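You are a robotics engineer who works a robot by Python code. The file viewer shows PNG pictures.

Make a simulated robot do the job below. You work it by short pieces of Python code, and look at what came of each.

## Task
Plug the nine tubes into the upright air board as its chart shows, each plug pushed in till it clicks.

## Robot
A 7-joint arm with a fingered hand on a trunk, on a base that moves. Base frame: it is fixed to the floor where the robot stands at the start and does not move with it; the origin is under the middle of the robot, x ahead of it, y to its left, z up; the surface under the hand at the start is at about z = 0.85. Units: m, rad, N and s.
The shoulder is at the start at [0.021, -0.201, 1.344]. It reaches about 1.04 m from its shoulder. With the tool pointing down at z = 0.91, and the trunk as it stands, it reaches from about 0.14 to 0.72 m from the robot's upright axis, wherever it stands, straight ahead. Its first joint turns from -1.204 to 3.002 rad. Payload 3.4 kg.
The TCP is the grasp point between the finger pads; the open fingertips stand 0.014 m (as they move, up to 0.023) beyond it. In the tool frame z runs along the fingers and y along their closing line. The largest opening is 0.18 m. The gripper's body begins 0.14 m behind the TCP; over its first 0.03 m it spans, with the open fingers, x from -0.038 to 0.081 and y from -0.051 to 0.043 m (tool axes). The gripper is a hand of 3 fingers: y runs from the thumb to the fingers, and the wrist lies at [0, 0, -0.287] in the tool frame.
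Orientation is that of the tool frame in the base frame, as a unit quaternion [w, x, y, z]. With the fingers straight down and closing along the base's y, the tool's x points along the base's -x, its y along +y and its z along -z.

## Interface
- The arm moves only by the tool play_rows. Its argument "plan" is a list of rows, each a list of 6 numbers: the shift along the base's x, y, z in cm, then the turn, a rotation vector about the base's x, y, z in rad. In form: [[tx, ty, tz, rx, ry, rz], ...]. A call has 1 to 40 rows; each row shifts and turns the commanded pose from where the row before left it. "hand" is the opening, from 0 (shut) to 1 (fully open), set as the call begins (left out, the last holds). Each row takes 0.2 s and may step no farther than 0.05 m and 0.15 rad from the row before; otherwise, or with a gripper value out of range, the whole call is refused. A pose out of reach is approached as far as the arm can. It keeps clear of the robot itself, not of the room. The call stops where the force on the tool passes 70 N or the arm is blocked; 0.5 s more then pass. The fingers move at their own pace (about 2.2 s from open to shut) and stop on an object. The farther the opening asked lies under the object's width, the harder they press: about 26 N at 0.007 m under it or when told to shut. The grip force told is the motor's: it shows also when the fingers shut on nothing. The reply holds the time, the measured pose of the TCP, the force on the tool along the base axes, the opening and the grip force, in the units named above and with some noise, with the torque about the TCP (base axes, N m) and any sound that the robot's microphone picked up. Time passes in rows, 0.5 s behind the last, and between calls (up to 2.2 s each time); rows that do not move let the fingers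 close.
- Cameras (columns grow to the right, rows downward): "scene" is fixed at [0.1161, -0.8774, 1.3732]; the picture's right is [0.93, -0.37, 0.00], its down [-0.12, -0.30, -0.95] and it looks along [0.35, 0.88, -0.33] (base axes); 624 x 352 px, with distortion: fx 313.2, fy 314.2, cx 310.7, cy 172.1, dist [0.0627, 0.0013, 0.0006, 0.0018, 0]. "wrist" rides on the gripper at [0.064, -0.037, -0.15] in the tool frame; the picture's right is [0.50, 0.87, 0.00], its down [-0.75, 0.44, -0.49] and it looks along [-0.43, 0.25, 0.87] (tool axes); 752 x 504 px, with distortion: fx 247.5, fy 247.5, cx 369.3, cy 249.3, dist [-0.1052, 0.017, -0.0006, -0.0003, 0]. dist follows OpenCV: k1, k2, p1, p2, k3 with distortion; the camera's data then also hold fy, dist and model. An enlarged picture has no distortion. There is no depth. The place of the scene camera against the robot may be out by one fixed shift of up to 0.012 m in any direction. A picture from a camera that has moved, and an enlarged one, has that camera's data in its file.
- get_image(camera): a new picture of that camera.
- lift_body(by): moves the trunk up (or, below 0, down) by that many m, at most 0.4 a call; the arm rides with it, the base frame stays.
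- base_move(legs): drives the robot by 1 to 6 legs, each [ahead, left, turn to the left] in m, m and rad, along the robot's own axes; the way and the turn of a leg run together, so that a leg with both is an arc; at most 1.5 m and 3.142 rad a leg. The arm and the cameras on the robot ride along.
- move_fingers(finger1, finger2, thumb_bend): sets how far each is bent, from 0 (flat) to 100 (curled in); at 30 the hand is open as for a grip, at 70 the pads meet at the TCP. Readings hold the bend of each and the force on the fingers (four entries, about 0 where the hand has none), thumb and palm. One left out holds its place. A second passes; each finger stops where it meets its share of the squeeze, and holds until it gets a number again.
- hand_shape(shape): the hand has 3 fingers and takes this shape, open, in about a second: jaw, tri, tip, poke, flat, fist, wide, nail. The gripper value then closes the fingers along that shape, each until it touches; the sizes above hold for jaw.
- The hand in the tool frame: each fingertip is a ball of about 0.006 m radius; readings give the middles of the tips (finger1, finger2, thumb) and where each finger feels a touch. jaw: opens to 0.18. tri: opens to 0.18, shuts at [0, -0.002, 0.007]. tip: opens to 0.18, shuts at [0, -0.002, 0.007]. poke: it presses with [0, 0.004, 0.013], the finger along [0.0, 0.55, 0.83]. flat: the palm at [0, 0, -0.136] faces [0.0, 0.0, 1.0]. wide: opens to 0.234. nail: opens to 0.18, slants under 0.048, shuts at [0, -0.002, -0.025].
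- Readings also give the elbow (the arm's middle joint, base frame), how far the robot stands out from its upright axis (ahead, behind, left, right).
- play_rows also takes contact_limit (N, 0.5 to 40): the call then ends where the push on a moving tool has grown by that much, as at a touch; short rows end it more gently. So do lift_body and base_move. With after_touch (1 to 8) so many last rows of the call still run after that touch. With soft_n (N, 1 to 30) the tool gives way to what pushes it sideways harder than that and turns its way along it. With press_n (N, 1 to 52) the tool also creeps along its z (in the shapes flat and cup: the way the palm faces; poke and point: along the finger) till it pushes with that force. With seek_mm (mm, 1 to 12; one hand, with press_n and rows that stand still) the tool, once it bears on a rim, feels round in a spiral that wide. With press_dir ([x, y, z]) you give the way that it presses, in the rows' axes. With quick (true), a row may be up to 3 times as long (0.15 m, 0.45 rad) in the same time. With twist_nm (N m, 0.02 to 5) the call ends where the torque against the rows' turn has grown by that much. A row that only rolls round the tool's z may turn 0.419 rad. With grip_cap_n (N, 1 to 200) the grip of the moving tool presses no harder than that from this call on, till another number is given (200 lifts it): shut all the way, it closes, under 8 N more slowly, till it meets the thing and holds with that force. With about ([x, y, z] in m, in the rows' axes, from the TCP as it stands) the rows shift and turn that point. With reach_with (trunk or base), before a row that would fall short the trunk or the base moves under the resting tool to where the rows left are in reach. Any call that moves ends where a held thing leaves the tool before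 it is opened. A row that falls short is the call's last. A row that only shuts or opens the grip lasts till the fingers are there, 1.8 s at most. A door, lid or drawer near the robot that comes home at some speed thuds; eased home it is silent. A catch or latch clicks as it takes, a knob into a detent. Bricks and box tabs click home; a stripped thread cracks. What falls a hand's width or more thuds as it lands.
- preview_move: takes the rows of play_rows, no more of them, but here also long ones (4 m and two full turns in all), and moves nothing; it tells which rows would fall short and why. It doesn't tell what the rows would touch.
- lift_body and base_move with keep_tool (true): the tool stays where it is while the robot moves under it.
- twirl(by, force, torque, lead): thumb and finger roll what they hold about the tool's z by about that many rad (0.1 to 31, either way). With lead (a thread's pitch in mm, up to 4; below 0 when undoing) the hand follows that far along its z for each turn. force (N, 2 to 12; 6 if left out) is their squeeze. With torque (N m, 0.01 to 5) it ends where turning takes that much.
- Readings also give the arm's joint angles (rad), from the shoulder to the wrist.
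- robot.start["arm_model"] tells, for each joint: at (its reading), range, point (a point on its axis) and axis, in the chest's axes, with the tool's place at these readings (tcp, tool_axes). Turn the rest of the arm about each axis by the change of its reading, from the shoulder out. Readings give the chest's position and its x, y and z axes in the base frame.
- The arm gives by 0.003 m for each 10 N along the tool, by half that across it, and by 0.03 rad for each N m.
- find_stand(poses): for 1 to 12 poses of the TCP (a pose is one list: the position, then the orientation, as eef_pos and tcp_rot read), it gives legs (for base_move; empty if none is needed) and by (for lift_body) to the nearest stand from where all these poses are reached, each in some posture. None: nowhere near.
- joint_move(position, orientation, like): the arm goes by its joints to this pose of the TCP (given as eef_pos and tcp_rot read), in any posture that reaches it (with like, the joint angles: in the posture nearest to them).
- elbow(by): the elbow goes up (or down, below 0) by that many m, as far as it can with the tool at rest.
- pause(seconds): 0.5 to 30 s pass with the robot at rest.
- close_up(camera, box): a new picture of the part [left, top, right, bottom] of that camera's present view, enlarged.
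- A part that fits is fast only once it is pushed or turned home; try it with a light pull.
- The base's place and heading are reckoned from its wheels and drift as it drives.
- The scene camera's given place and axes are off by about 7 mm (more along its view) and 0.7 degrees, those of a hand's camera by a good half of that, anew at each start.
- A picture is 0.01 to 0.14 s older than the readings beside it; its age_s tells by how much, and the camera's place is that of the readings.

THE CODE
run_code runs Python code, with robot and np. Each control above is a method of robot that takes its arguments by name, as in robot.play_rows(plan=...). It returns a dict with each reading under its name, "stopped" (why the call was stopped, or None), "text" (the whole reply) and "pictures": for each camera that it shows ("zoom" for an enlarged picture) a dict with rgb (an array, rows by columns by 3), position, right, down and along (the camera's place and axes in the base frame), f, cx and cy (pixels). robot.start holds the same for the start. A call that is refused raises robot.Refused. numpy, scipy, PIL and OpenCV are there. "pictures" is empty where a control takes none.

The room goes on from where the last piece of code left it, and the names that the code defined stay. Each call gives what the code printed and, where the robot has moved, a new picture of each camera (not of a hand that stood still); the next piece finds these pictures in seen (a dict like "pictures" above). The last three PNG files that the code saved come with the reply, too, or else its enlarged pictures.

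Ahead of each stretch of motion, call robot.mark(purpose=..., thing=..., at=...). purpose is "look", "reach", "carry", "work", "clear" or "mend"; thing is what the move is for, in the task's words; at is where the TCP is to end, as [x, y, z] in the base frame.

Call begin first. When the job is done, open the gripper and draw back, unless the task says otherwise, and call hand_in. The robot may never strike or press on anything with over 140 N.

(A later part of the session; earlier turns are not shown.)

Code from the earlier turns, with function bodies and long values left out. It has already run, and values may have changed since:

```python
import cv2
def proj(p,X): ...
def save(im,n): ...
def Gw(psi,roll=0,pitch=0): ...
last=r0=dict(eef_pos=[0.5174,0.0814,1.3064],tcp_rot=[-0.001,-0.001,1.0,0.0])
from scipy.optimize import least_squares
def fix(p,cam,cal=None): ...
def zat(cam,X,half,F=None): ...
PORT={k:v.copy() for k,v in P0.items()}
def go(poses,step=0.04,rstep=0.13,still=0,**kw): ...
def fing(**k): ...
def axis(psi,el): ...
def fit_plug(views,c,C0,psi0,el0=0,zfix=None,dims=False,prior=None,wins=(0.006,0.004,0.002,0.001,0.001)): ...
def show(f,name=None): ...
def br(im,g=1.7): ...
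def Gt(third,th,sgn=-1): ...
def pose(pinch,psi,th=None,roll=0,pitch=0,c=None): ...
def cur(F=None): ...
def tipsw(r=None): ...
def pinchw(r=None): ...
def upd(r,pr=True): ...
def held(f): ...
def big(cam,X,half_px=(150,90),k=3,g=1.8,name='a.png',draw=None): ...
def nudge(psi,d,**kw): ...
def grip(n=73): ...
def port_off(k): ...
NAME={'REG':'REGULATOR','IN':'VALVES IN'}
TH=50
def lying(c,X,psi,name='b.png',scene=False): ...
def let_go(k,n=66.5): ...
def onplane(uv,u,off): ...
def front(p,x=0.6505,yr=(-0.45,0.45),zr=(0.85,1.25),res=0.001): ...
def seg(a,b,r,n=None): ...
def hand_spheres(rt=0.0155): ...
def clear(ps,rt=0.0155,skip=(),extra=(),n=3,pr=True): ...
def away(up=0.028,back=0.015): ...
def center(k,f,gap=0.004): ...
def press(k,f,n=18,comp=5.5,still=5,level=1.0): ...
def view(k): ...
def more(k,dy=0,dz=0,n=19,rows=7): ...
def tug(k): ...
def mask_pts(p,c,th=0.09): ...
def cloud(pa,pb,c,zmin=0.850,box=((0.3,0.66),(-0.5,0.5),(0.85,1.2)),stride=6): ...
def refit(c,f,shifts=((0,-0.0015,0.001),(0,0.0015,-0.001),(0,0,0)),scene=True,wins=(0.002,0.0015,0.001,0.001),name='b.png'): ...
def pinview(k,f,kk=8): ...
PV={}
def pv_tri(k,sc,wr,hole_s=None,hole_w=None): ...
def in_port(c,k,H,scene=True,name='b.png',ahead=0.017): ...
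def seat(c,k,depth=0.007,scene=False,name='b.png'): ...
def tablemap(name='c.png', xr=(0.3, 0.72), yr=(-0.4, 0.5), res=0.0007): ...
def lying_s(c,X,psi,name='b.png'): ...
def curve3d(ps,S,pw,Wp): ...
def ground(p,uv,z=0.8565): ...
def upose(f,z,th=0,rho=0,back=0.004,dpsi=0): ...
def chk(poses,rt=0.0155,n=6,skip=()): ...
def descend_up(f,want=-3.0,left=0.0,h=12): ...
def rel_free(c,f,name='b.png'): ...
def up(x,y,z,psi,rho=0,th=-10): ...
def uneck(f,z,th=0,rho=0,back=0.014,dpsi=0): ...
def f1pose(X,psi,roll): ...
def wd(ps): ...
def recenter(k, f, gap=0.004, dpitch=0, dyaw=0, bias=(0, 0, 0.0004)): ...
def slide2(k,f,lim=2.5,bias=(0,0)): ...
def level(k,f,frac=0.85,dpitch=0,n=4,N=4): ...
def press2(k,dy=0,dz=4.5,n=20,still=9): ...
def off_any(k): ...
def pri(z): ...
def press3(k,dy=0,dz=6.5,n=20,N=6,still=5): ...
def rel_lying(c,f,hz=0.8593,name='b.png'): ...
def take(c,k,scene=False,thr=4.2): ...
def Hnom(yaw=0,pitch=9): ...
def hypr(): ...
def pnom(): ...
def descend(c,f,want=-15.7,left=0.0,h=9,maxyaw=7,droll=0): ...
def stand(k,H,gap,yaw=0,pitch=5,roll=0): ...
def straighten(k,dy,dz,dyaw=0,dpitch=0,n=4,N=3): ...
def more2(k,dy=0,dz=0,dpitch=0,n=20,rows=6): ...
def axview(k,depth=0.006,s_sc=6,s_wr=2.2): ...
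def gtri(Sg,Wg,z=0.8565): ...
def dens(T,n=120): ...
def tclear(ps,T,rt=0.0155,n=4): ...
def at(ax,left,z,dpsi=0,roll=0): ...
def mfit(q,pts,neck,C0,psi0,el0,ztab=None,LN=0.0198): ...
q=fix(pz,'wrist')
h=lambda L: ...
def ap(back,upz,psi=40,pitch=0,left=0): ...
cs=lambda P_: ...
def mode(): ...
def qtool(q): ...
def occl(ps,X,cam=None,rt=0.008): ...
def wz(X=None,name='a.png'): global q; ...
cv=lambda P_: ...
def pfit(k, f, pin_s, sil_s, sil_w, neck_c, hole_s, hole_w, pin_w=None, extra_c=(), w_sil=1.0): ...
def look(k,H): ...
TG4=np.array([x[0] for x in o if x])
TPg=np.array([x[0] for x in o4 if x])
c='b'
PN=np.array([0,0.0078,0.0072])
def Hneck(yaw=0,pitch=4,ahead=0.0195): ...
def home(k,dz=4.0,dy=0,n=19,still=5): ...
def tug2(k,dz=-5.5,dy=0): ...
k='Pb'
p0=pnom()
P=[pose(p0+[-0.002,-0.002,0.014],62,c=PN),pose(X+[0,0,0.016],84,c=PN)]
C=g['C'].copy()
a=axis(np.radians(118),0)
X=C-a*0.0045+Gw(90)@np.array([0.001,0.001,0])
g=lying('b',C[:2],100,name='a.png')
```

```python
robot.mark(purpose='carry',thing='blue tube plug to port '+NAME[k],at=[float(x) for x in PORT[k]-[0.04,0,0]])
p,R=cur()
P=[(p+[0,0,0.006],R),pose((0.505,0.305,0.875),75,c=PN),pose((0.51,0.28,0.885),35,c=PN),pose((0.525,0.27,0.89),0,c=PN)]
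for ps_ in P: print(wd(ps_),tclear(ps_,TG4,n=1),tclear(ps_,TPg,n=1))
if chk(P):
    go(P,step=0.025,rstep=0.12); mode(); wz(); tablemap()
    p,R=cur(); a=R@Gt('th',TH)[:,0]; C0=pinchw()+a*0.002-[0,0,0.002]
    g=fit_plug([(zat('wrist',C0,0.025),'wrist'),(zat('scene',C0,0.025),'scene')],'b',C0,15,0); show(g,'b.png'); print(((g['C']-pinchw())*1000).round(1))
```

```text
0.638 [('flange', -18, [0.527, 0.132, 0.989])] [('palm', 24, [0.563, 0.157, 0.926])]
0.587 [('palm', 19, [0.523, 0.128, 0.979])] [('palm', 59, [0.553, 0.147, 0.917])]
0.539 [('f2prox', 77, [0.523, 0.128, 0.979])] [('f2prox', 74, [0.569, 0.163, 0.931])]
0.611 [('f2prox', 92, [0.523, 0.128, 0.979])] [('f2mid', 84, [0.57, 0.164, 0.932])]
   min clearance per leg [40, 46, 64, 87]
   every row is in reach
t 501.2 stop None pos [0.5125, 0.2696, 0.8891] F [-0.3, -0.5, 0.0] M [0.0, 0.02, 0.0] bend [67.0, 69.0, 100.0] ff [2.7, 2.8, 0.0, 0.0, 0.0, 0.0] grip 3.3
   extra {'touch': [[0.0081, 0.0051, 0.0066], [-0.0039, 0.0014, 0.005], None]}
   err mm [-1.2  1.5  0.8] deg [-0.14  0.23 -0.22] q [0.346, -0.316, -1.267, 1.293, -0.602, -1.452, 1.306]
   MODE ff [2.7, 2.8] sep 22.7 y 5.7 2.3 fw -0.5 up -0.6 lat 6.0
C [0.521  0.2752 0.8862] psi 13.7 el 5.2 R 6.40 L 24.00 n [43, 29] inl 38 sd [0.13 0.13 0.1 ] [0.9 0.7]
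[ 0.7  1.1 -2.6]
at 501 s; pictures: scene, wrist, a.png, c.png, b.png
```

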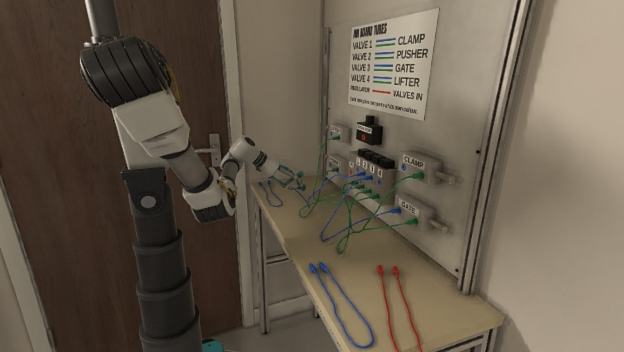

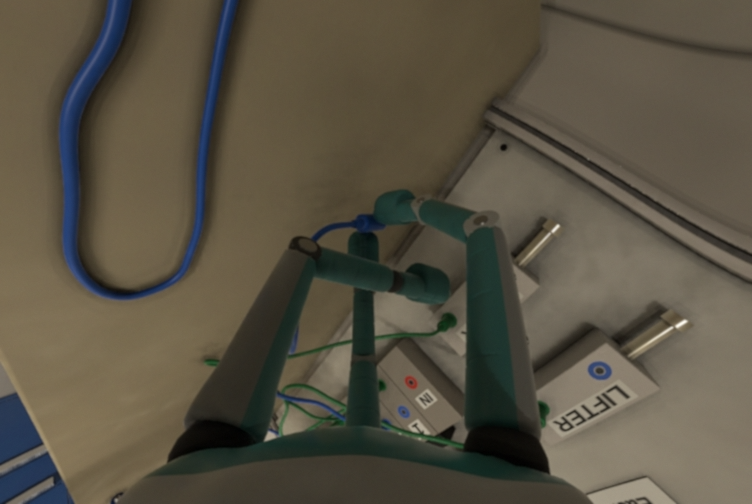

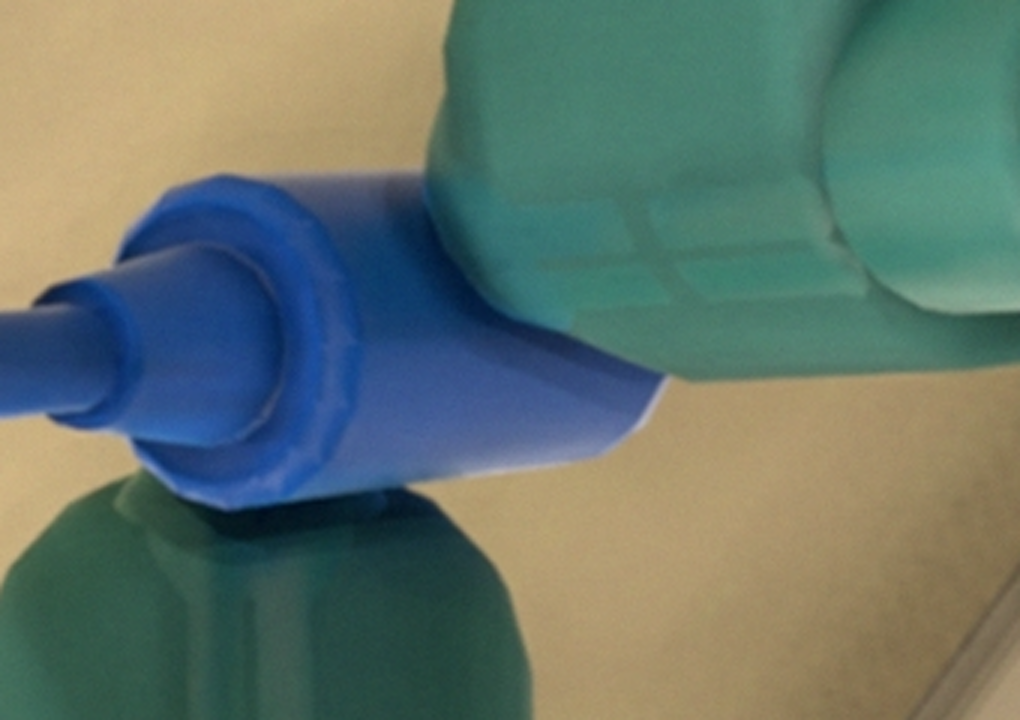

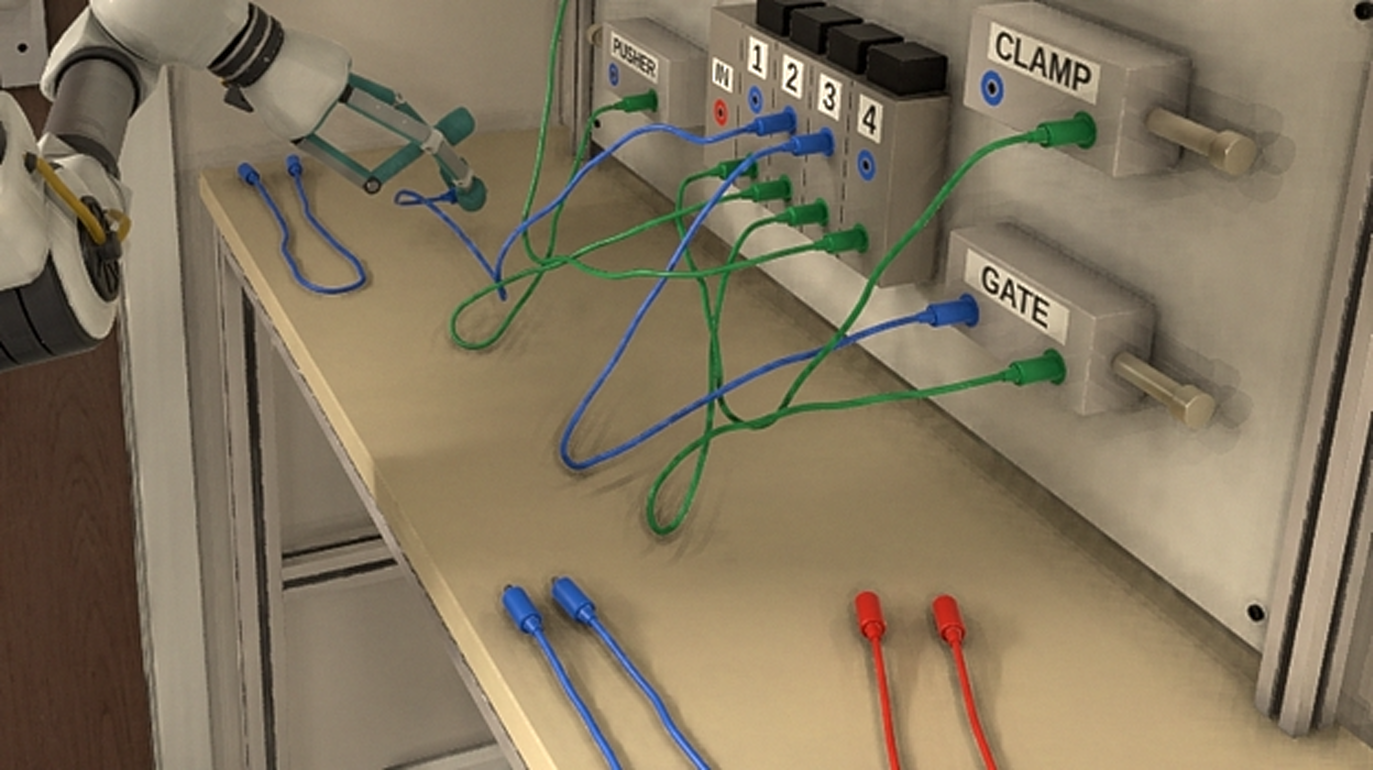

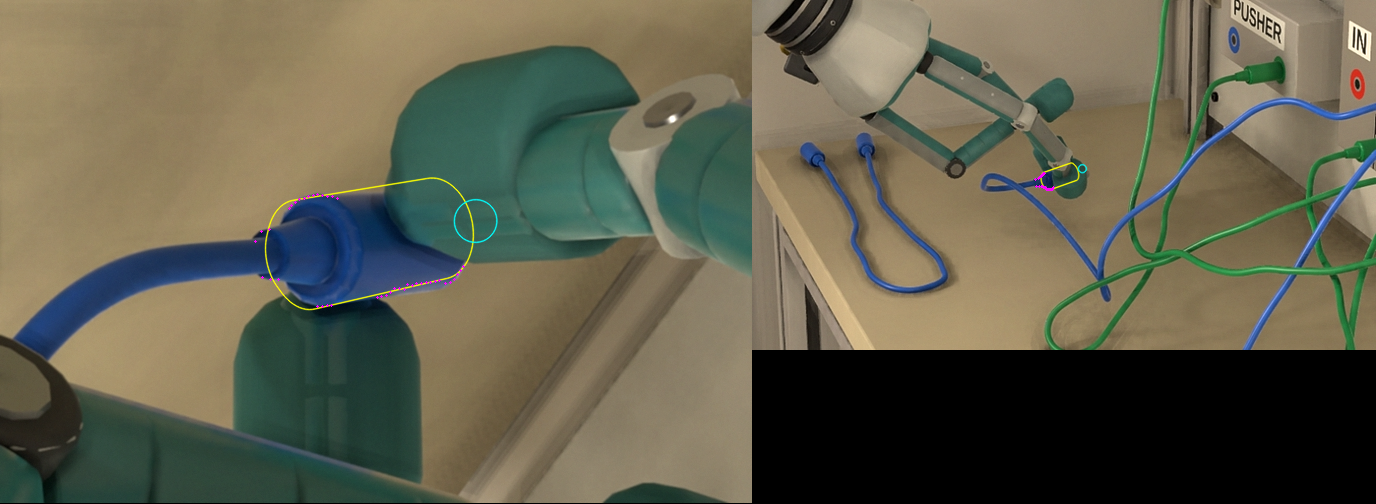

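```python
grip(73); mode(); wz(); big('scene',pinchw(),(65,45),7,name='b.png',draw=list(tipsw()[:2]));
```

```text
t 502.7 stop None pos [0.5143, 0.2704, 0.8878] F [0.02, 0.07, 0.03] M [0.03, -0.02, 0.0] bend [66.0, 71.0, 100.0] ff [6.0, 5.8, 0.0, 0.0, 0.0, 0.0] grip 5.8
   extra {'touch': [[0.0101, 0.0048, 0.007], [-0.0011, 0.0015, 0.0041], None]}
   tips [[0.0138, 0.006, 0.0058], [-0.0052, 0.0018, 0.005]] [0.8894 0.8867]
   MODE ff [6.0, 5.8] sep 19.5 y 6.0 1.8 fw -0.4 up -0.7 lat 5.6
at 503 s; pictures: scene, wrist, a.png, b.png
```

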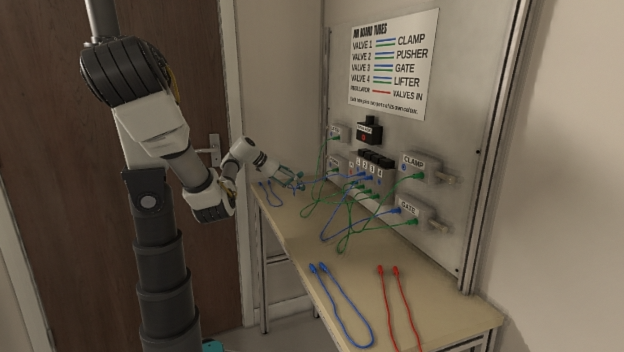

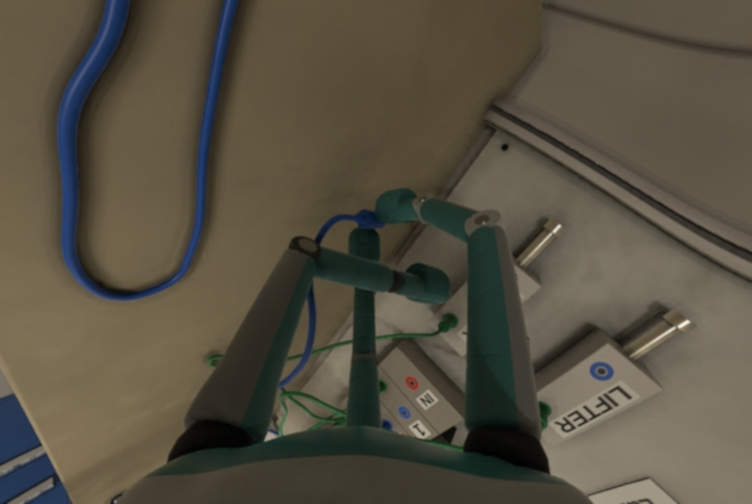

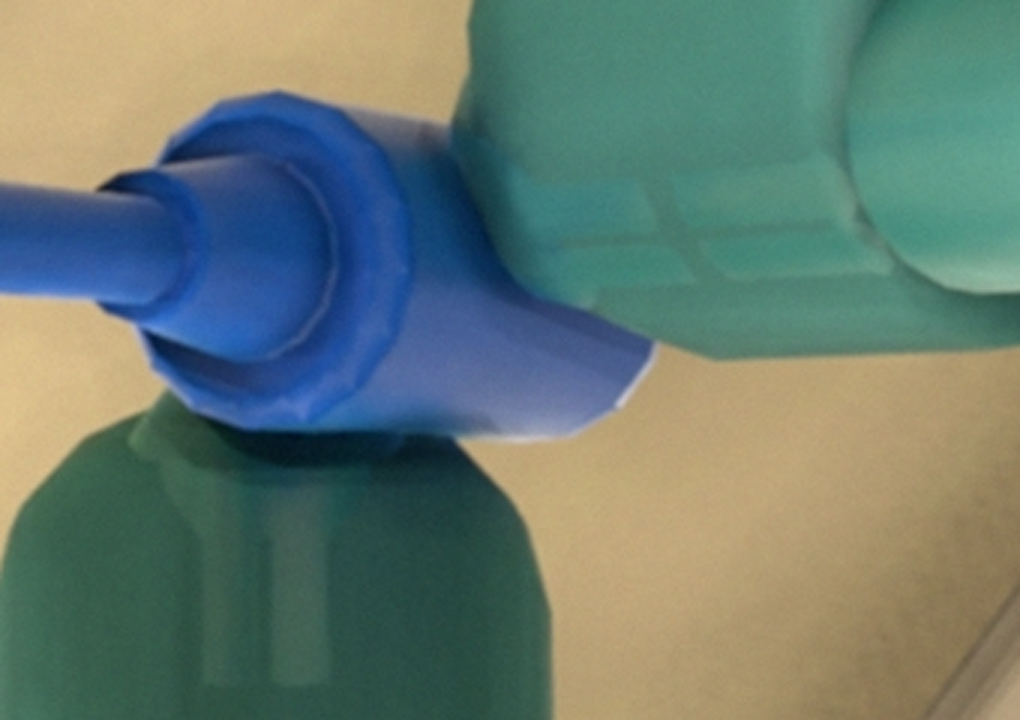

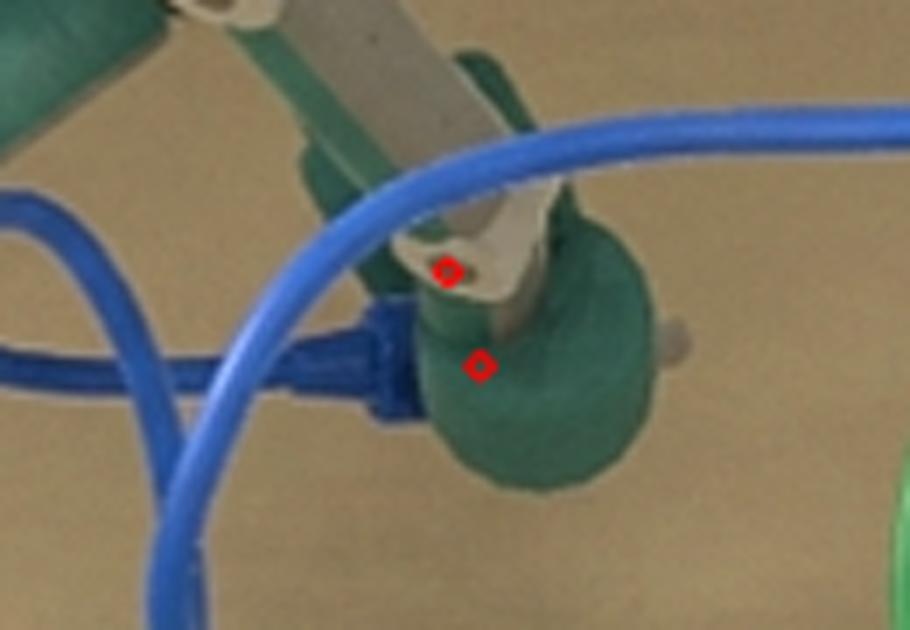

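```python
p,R=cur()
g=mfit(q,cv([(160,160),(175,133),(222,100),(280,90),(360,107),(440,124),(140,330),(155,370),(200,412),(262,432),(460,438),(570,436),(620,408),(655,345)]),cv((140,243)),pinchw()+[0.003,0,-0.002],-7,-3)
print(g,((g['C']-pinchw())*1000).round(1))
g['C']=g['C']+np.array([0.78,-0.25,-0.57])*0.002; g['tip']=g['C']+g['a']*0.022; H=held(g)
yaw=float(np.clip(-g['psi']*0.8,-8,8)); pit=float(np.clip(g['el']*0.7,-5,6))
st=stand(k,H,0.011,yaw=yaw,pitch=pit); pr=stand(k,H,0.04,yaw=yaw,pitch=pit)
P=[(pr[0]+[-0.025,0,-0.03],pr[1]),pr,st]
for ps_ in P: print(wd(ps_),tclear(ps_,TG4,n=1),tclear(ps_,TPg,n=1))
if chk(P,rt=0.012):
    go(P,step=0.025,still=1); mode(); f=look(k,H)
```

```text
res [-1.3  0.6  0.8  0.7 -0.2 -0.6 -1.4  0.4  0.5  1.3 -0.7 -0.3  0.7 -0.8  0.4  0.4]
{'C': array([0.5208, 0.2761, 0.8847]), 'psi': np.float64(-5.541262128040157), 'el': np.float64(-1.7890457543775709), 'a': array([ 0.9948, -0.0965, -0.0312])} [ 1.8  1.1 -3.3]
0.587 [('f2prox', 51, [0.547, 0.159, 1.038])] [('f2thim', 48, [0.596, 0.192, 0.962])]
0.591 [('f2prox', 31, [0.56, 0.174, 1.062])] [('f2thim', 41, [0.602, 0.196, 0.969])]
0.608 [('f2prox', 26, [0.566, 0.18, 1.07])] [('f2thim', 34, [0.618, 0.198, 0.973])]
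   min clearance per leg [45, 36, 23]
   every row is in reach
t 504.8 stop None pos [0.6075, 0.2642, 0.9786] F [-0.6, -0.3, 0.2] M [-0.01, 0.0, 0.0] bend [66.0, 71.0, 100.0] ff [5.9, 5.7, 0.0, 0.0, 0.0, 0.1] grip 5.6
   extra {'touch': [[0.0094, 0.0045, 0.007], [-0.0006, 0.0015, 0.0068], None]}
   err mm [ 1.1 -0.5 -1.8] deg [ 0.38  0.17 -0.06] q [0.571, -0.3, -1.166, 1.354, -0.391, -1.445, 1.129]
   MODE ff [5.9, 5.7] sep 19.5 y 6.0 1.8 fw 0.6 up -1.7 lat 5.0
   view offset mm [ 0.   0.3 -1.3] ['IN', '1b']
   predicted psi -1.1 el -0.5 ball-port [-12.5  -0.7  -0.5]
split at 720
at 505 s; pictures: scene, wrist, a.png, c.png
```

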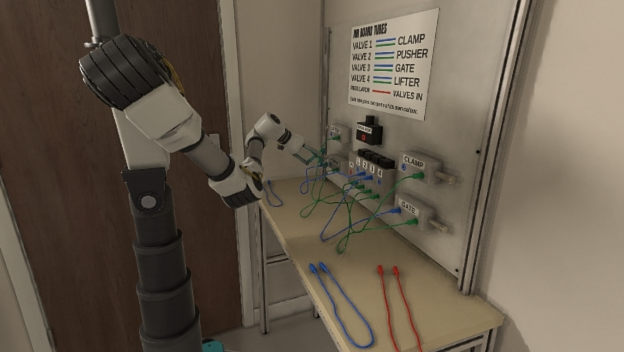

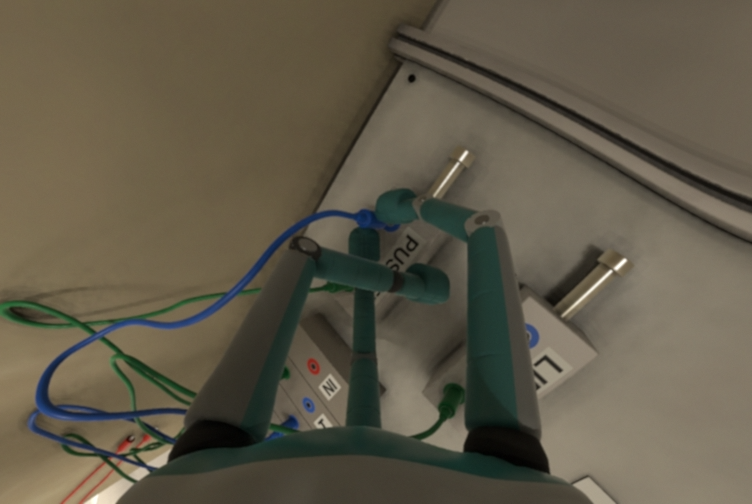

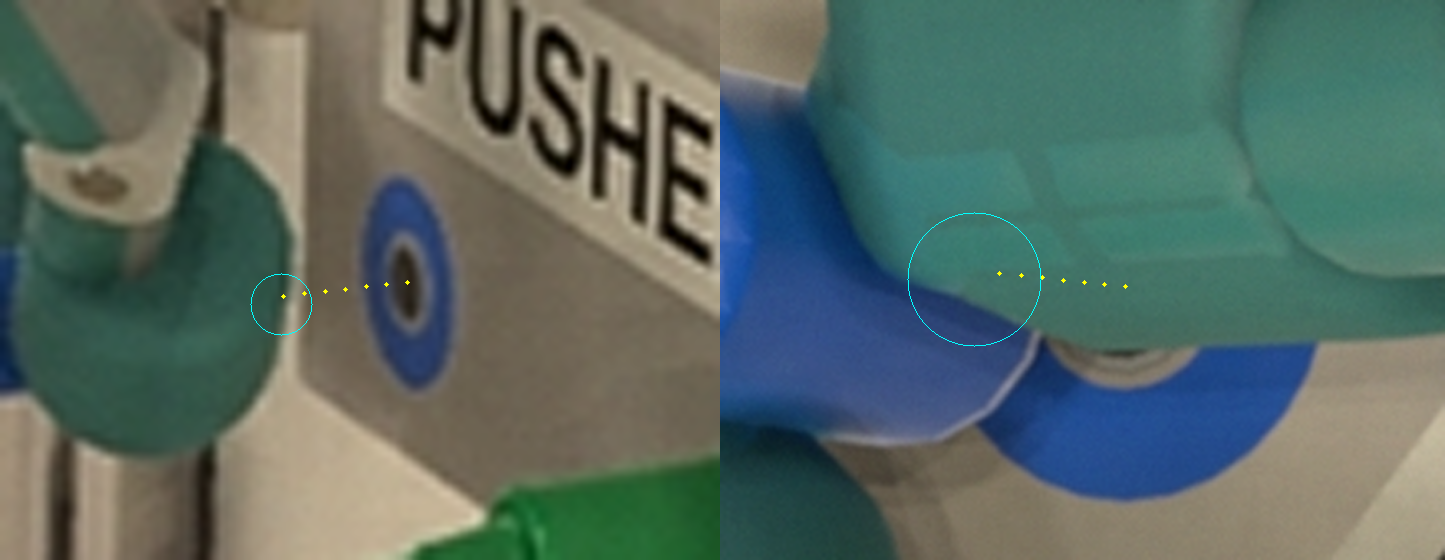

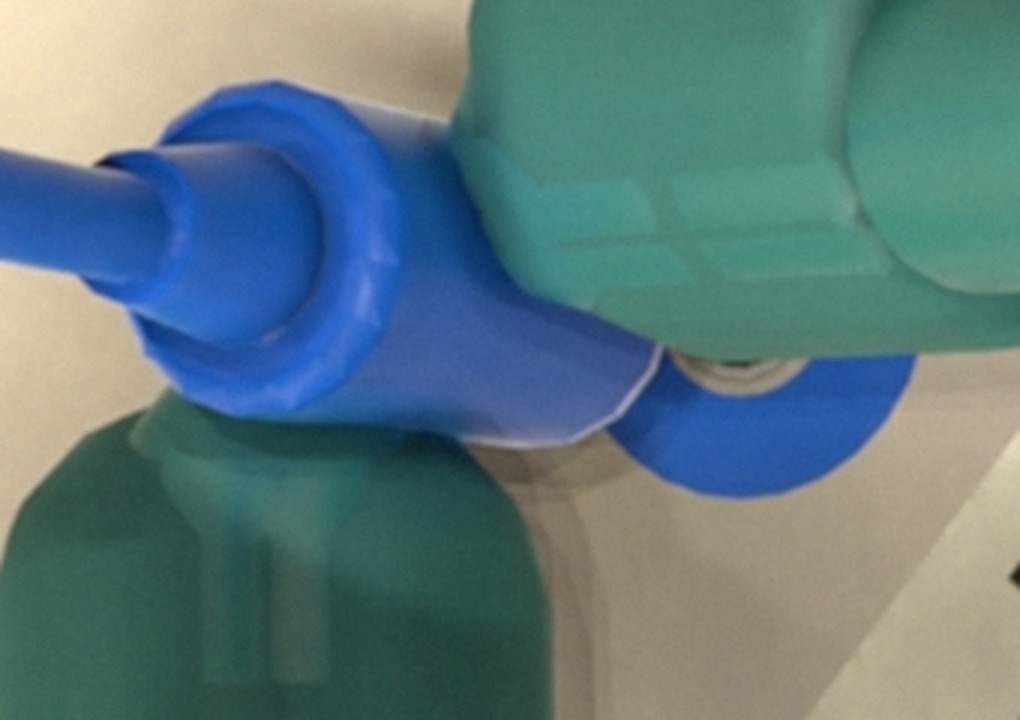

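```python
f=look(k,H); print(k,c)
```

```text
view offset mm [ 0.   0.3 -1.3] ['IN', '1b']
   predicted psi -1.1 el -0.5 ball-port [-12.5  -0.7  -0.5]
split at 720
Pb b
at 505 s; pictures: a.png, c.png
```

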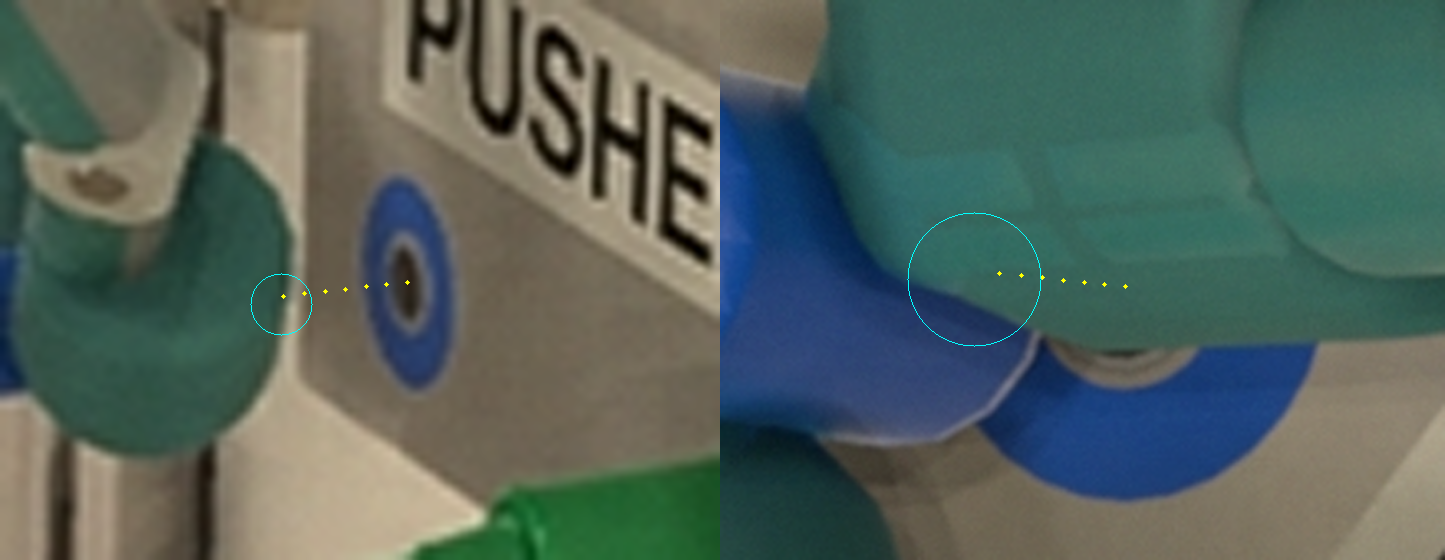

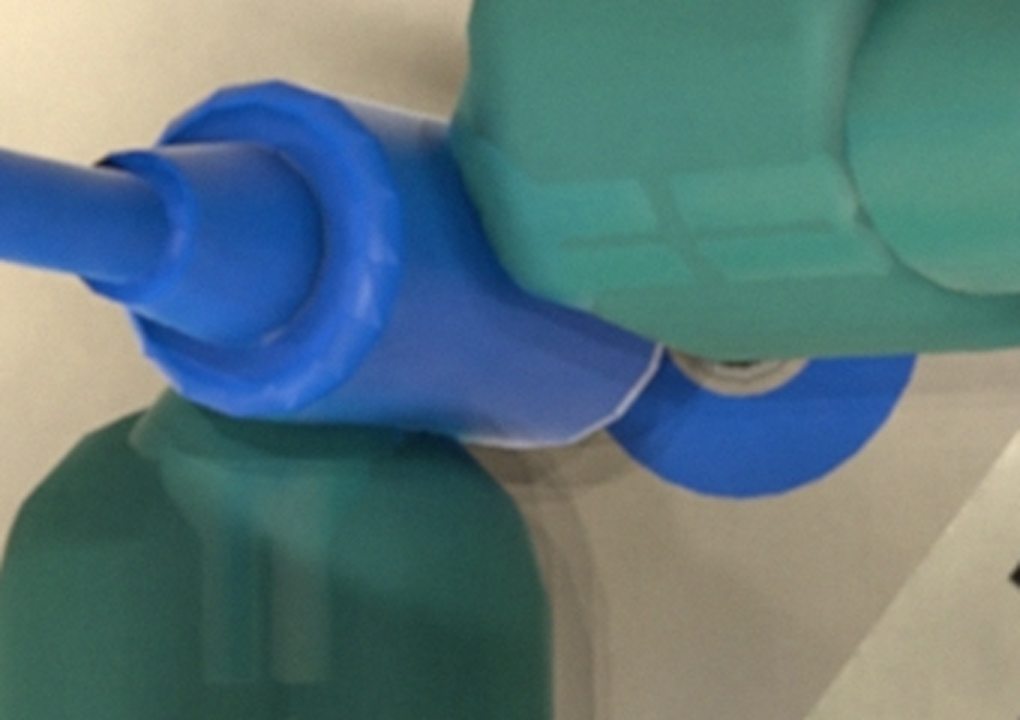

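```python
p=fix(zat('scene',PORT[k]-[0.025,0,0],0.02),'scene'); im=br(p['rgb'],1.8)
u,v=proj(p,PORT[k]-[0.03,0,0])[0].astype(int); hp=(80,50); s=9
u0,v0=u-hp[0],v-hp[1]
save(cv2.resize(im[v0:v0+2*hp[1],u0:u0+2*hp[0]],None,fx=s,fy=s,interpolation=cv2.INTER_CUBIC),'b.png')
PVs=(p,u0,v0,s); print((proj(p,PORT[k])[0]-[u0,v0]+0.5)*s-0.5)
```

```text
[1077.5671  417.0786]
at 505 s; pictures: b.png
```

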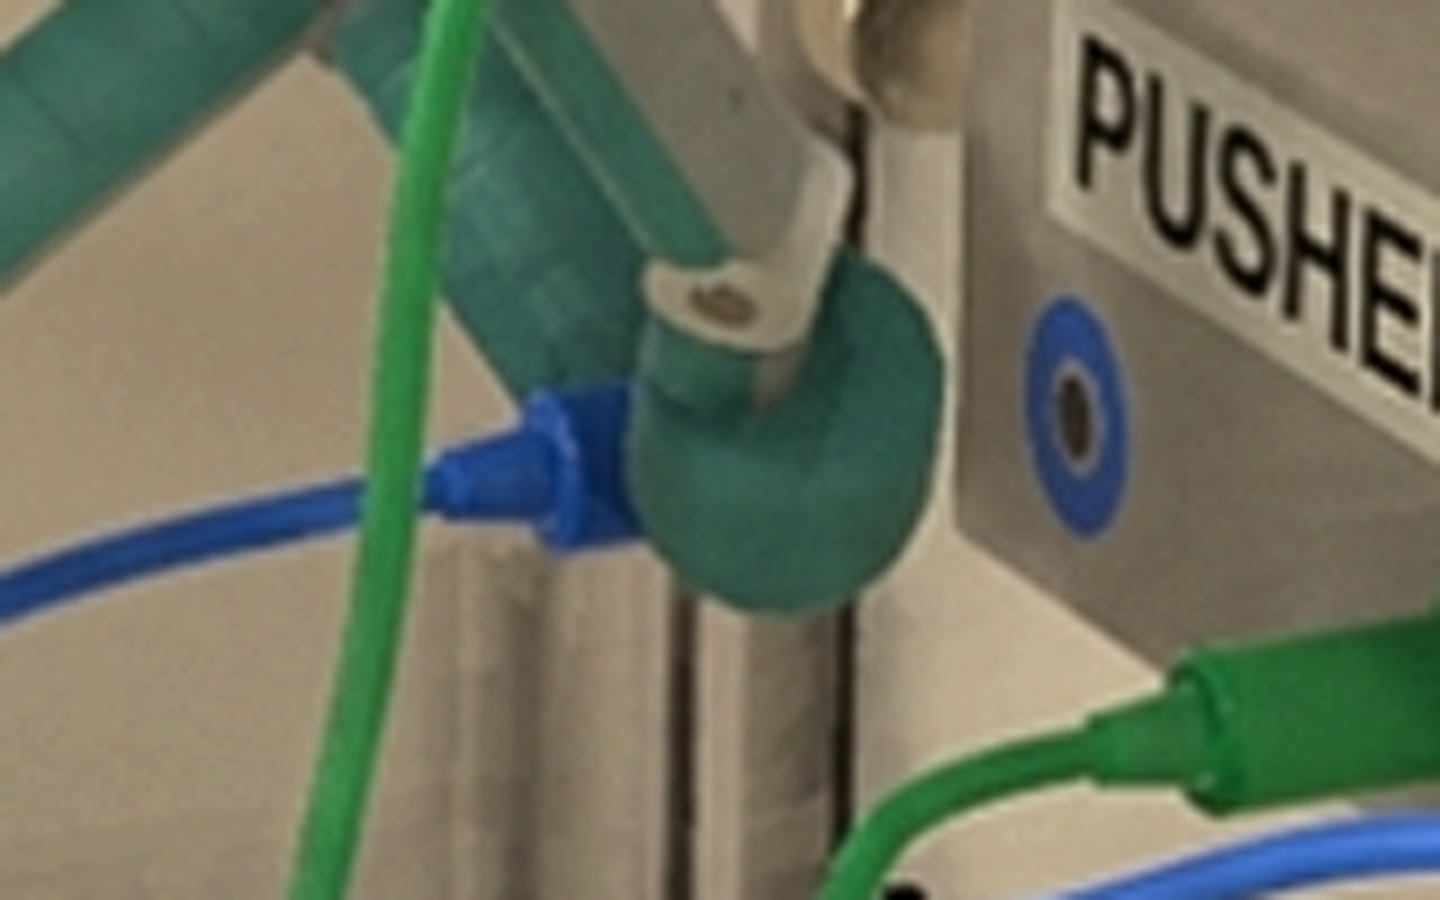

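```python
PV['scene']=PVs
g=pfit(k,f,None,[(550,389),(620,379),(572,549),(635,540),(523,425)],[(722,68),(800,86),(850,442),(935,440),(988,414),(1025,368),(1038,332)],(135,225),(1077,417),(1125,298),
       extra_c=[(160,145),(175,120),(225,88),(275,80),(340,98),(440,121),(130,315),(145,355),(190,400),(240,416),(480,444),(570,441),(620,415),(662,348)])
hypr(); print(last['force'] if 'force' in last else last.keys())
```

```text
res [-0.   0.2 -1.  -1.2 -1.4 -0.1  0.1  0.  -0.1  0.5  0.3 -0.3 -0.4  0.8  0.7  0.5 -0.6 -0.2 -0.   0.7  0.5 -0.  -0.1 -0.7  0.2  0.  -0.5  0.2]
   psi -1.7 el 1.5 ball - port [-14.   -0.1   0.8] neck(17)-pinch [-15.1   3.   -3.5]
hand yaw,pitch,roll [ 4.4 -1.1  0.3]
dict_keys(['stopped', 'text', 't', 'eef_pos', 'tcp_rot', 'ft_force', 'moment', 'finger_gap', 'grip_force', 'shape', 'bend', 'finger forces', 'fingertips', 'touch', 'joint angles', 'elbow', 'trunk travel left (down, up)', 'robot x, y, heading', 'stands out', 'chest position', 'chest axes', 'pictures'])
at 505 s; pictures: none, as the robot has not moved
```

```python
robot.mark(purpose='carry',thing='blue tube plug to PUSHER blue port',at=[float(x) for x in last['eef_pos']+np.array([0.015,0,0])])
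recenter(k,g,gap=0.0025,dpitch=1.0,dyaw=1.5,bias=(0,0,0)); H=g['H']; mode()
f=look(k,H)
def wide(k,hp=(80,50),s=9,name='b.png',back=0.025):
    p=fix(zat('scene',PORT[k]-[back,0,0],0.02),'scene'); im=br(p['rgb'],1.8)
    u,v=proj(p,PORT[k]-[back,0,0])[0].astype(int); u0,v0=u-hp[0],v-hp[1]
    save(cv2.resize(im[v0:v0+2*hp[1],u0:u0+2*hp[0]],None,fx=s,fy=s,interpolation=cv2.INTER_CUBIC),name)
    PV['scene']=(p,u0,v0,s); print('hole_s predicted',(proj(p,PORT[k])[0]-[u0,v0]+0.5)*s-0.5)
wide(k)
```

```text
t 505.7 stop None pos [0.6172, 0.2621, 0.9773] F [0.3, -1.0, 0.9] M [-0.01, 0.01, 0.01] bend [66.0, 71.0, 100.0] ff [5.9, 5.5, 0.0, 0.1, 0.1, 0.0] grip 6.0
   extra {'touch': [[0.0102, 0.0041, 0.007], [-0.0007, 0.0013, 0.0066], None]}
   MODE ff [5.9, 5.5] sep 19.5 y 6.0 1.8 fw 0.3 up -1.8 lat 5.5
   view offset mm [0.  1.5 0.7] ['IN', '1b']
   predicted psi -0.2 el 0.5 ball-port [-5.9 -0.8  0.1]
split at 720
hole_s predicted [1023.5671  426.0786]
at 506 s; pictures: scene, wrist, a.png, c.png, b.png
```

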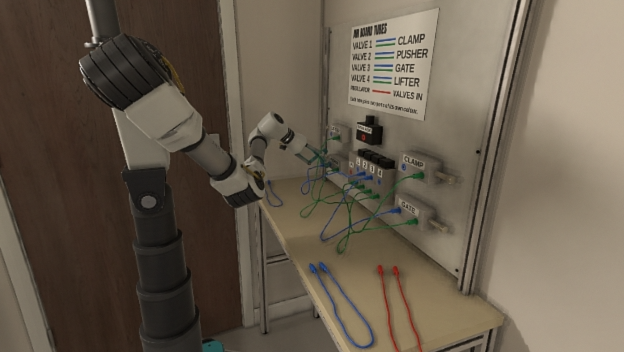

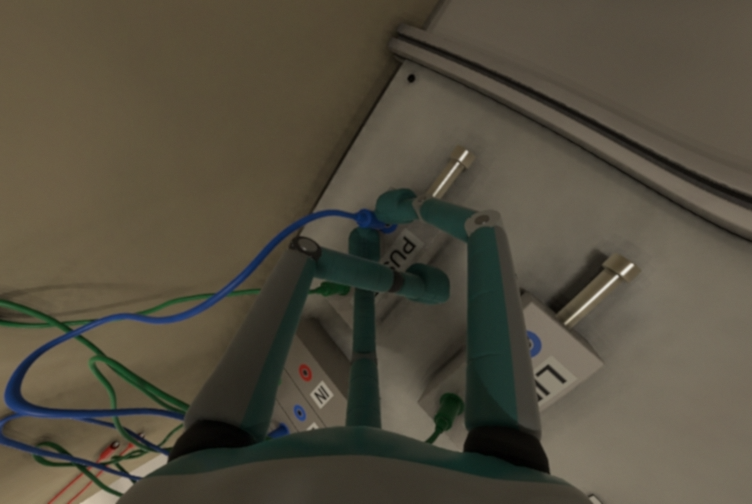

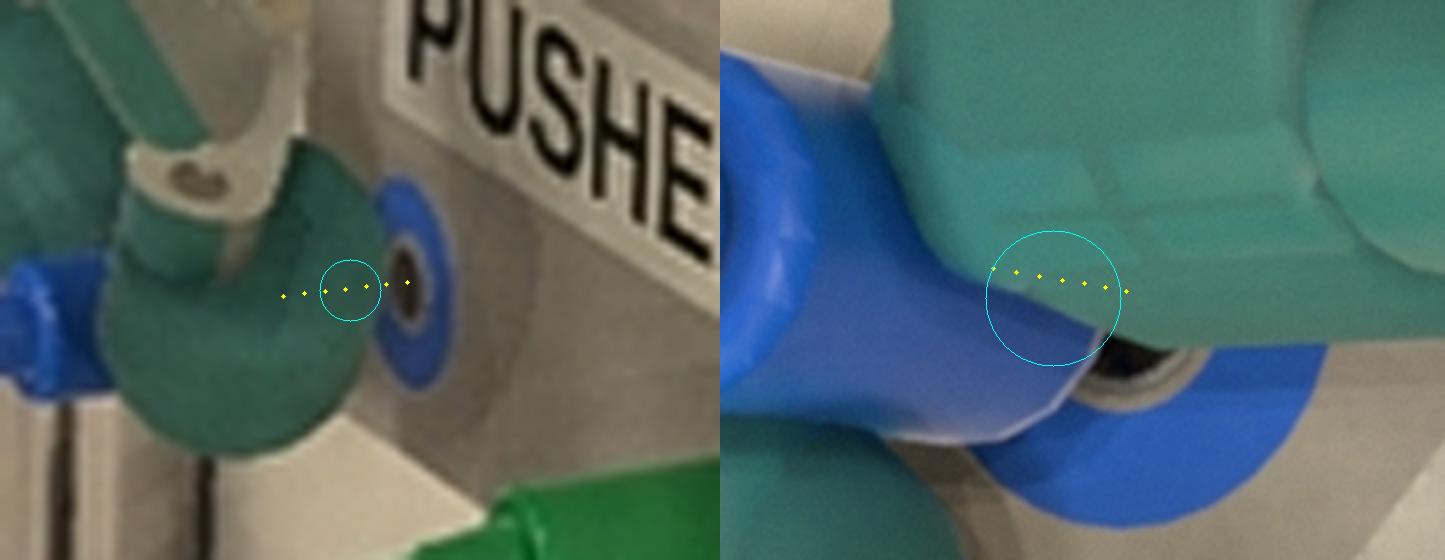

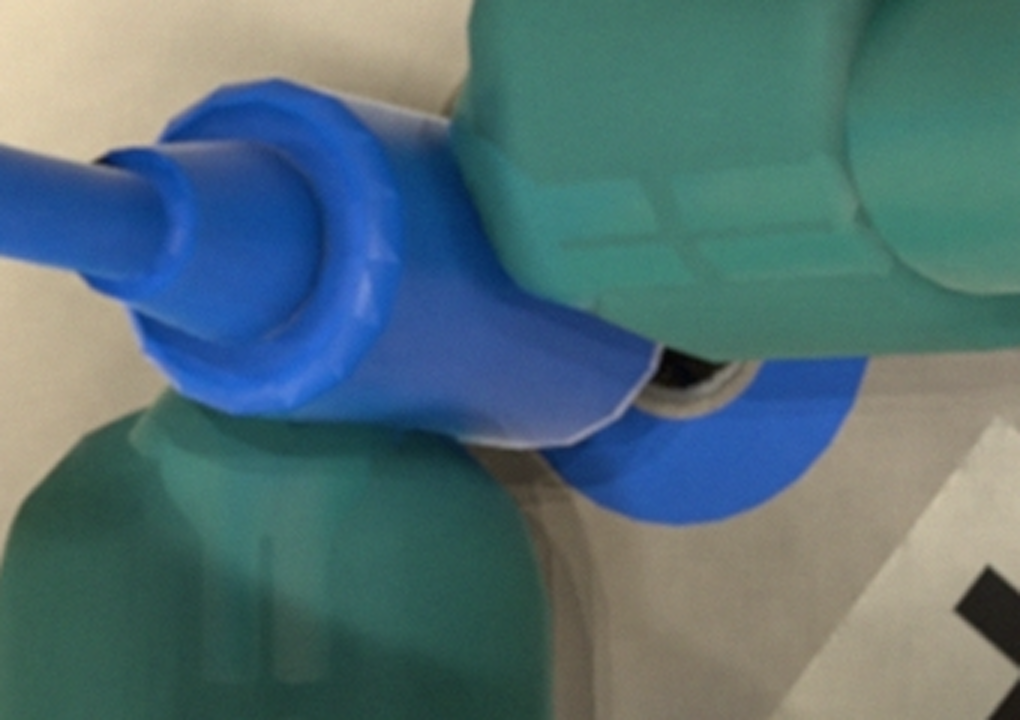

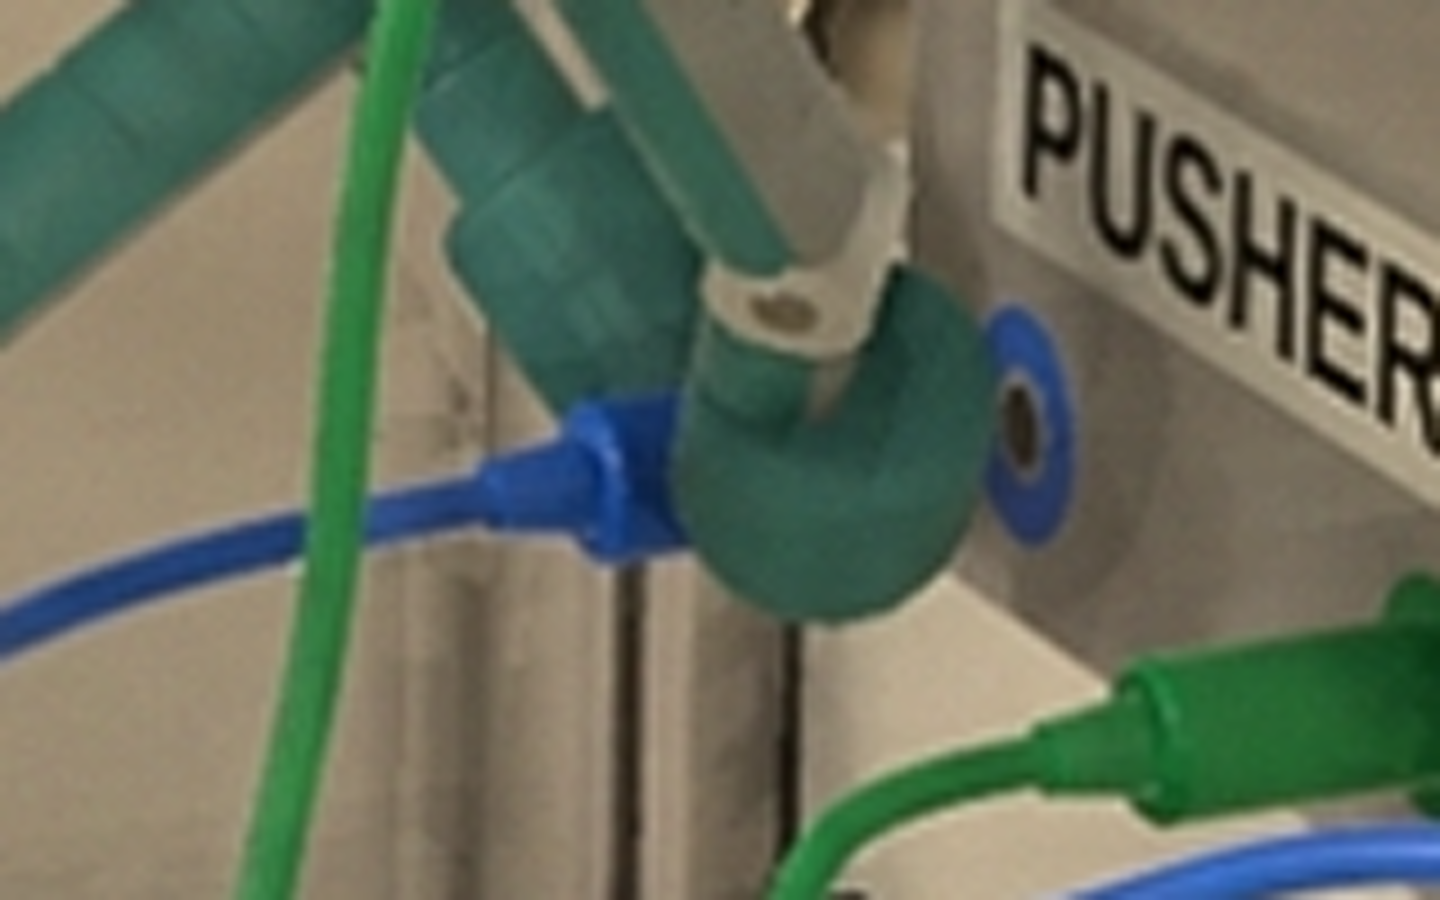

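```python
def ringc(k,pts,r0=None):
    p,u0,v0,s=PV['wrist']; uv=(np.array(pts,float)-[720,0]+0.5)/s-0.5+[u0,v0]
    W=[]
    for x in uv:
        d=p['along']+(x[0]-p['cx'])/p['f']*p['right']+(x[1]-p['cy'])/p['f']*p['down']; t=(PORT[k][0]-p['position'][0])/d[0]; W.append(p['position']+t*d)
    W=np.array(W)[:,1:]
    o=least_squares(lambda z:np.r_[np.linalg.norm(W-z[:2],axis=1)-z[2],[] if r0 is None else [10*(z[2]-r0)]],np.r_[PORT[k][1:],0.009],x_scale=1e-3)
    C=np.r_[PORT[k][0],o.x[:2]]; hw=(proj(p,C)[0]-[u0,v0]+0.5)*s-0.5+[720,0]
    print('ring r %.2f'%(o.x[2]*1000),'off',((C-PORT[k])*1000).round(1),'res',(o.fun*1000).round(2),'hole_w',hw.round(0)); return hw
pts=[(975,450),(1010,492),(1060,520),(1122,528),(1190,518),(1250,485),(1298,430),(1322,375),(1327,345)]
hw=ringc(k,pts)
```

```text
ring r 9.15 off [ 0.  -0.5  0.6] res [-0.04  0.09  0.05 -0.12 -0.04  0.05  0.08  0.03 -0.08] hole_w [1129.  310.]
at 506 s; pictures: none, as the robot has not moved
```

```python
g=pfit(k,f,None,[(595,401),(670,392),(615,562),(680,551),(567,430)],[(740,54),(800,66),(860,79),(900,440),(1000,440),(1052,414),(1088,368),(1102,332)],(135,221),(1020,426),hw,
       extra_c=[(160,140),(175,117),(225,85),(275,79),(340,95),(440,119),(130,312),(145,352),(190,398),(240,414),(480,444),(570,441),(620,415),(662,348)])
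```

```text
res [-0.1 -0.1 -0.8 -1.3 -1.3 -0.4  0.3  0.8  0.3  0.1  0.6  0.1 -0.3 -0.1  0.8  0.7  0.1 -0.4 -0.1 -0.2  0.5  0.5  0.2 -0.  -0.6  0.2 -0.1 -0.6  0.2]
   psi -0.3 el 0.8 ball - port [-6.  -0.2 -0.4] neck(17)-pinch [-15.1   3.1  -3.6]
at 506 s; pictures: none, as the robot has not moved
```

```python
H=g['H']
robot.mark(purpose='work',thing='push blue plug into PUSHER blue port',at=[float(x) for x in last['eef_pos']+np.array([0.013,0,0])])
r=upd(robot.play_rows(plan=[[0.15,0.02,0.04,0,0,0]]+[[0.18,0,0,0,0,0]]*4,contact_limit=2.2)); mode()
axview(k,0.005); wz(name='c.png')
```

```text
t 507.1 stop stopped in row 5: the held thing left the tool; the commanded pose is now the measured one pos [0.6218, 0.2635, 0.978] F [-0.4, -0.7, -0.6] M [-0.01, 0.01, -0.02] bend [70.0, 72.0, 100.0] ff [0.1, 0.0, 0.0, 0.0, 0.0, 0.0] grip 0.1
   extra {'heard': 'thud', 'stopped in row 5': 'the held thing left the tool; the commanded pose is now the measured one'}
   no touch
   view offset mm [ 0.  -0.1  0.2] ['IN', '1b']
at 507 s; pictures: scene, wrist, a.png, b.png, c.png
```

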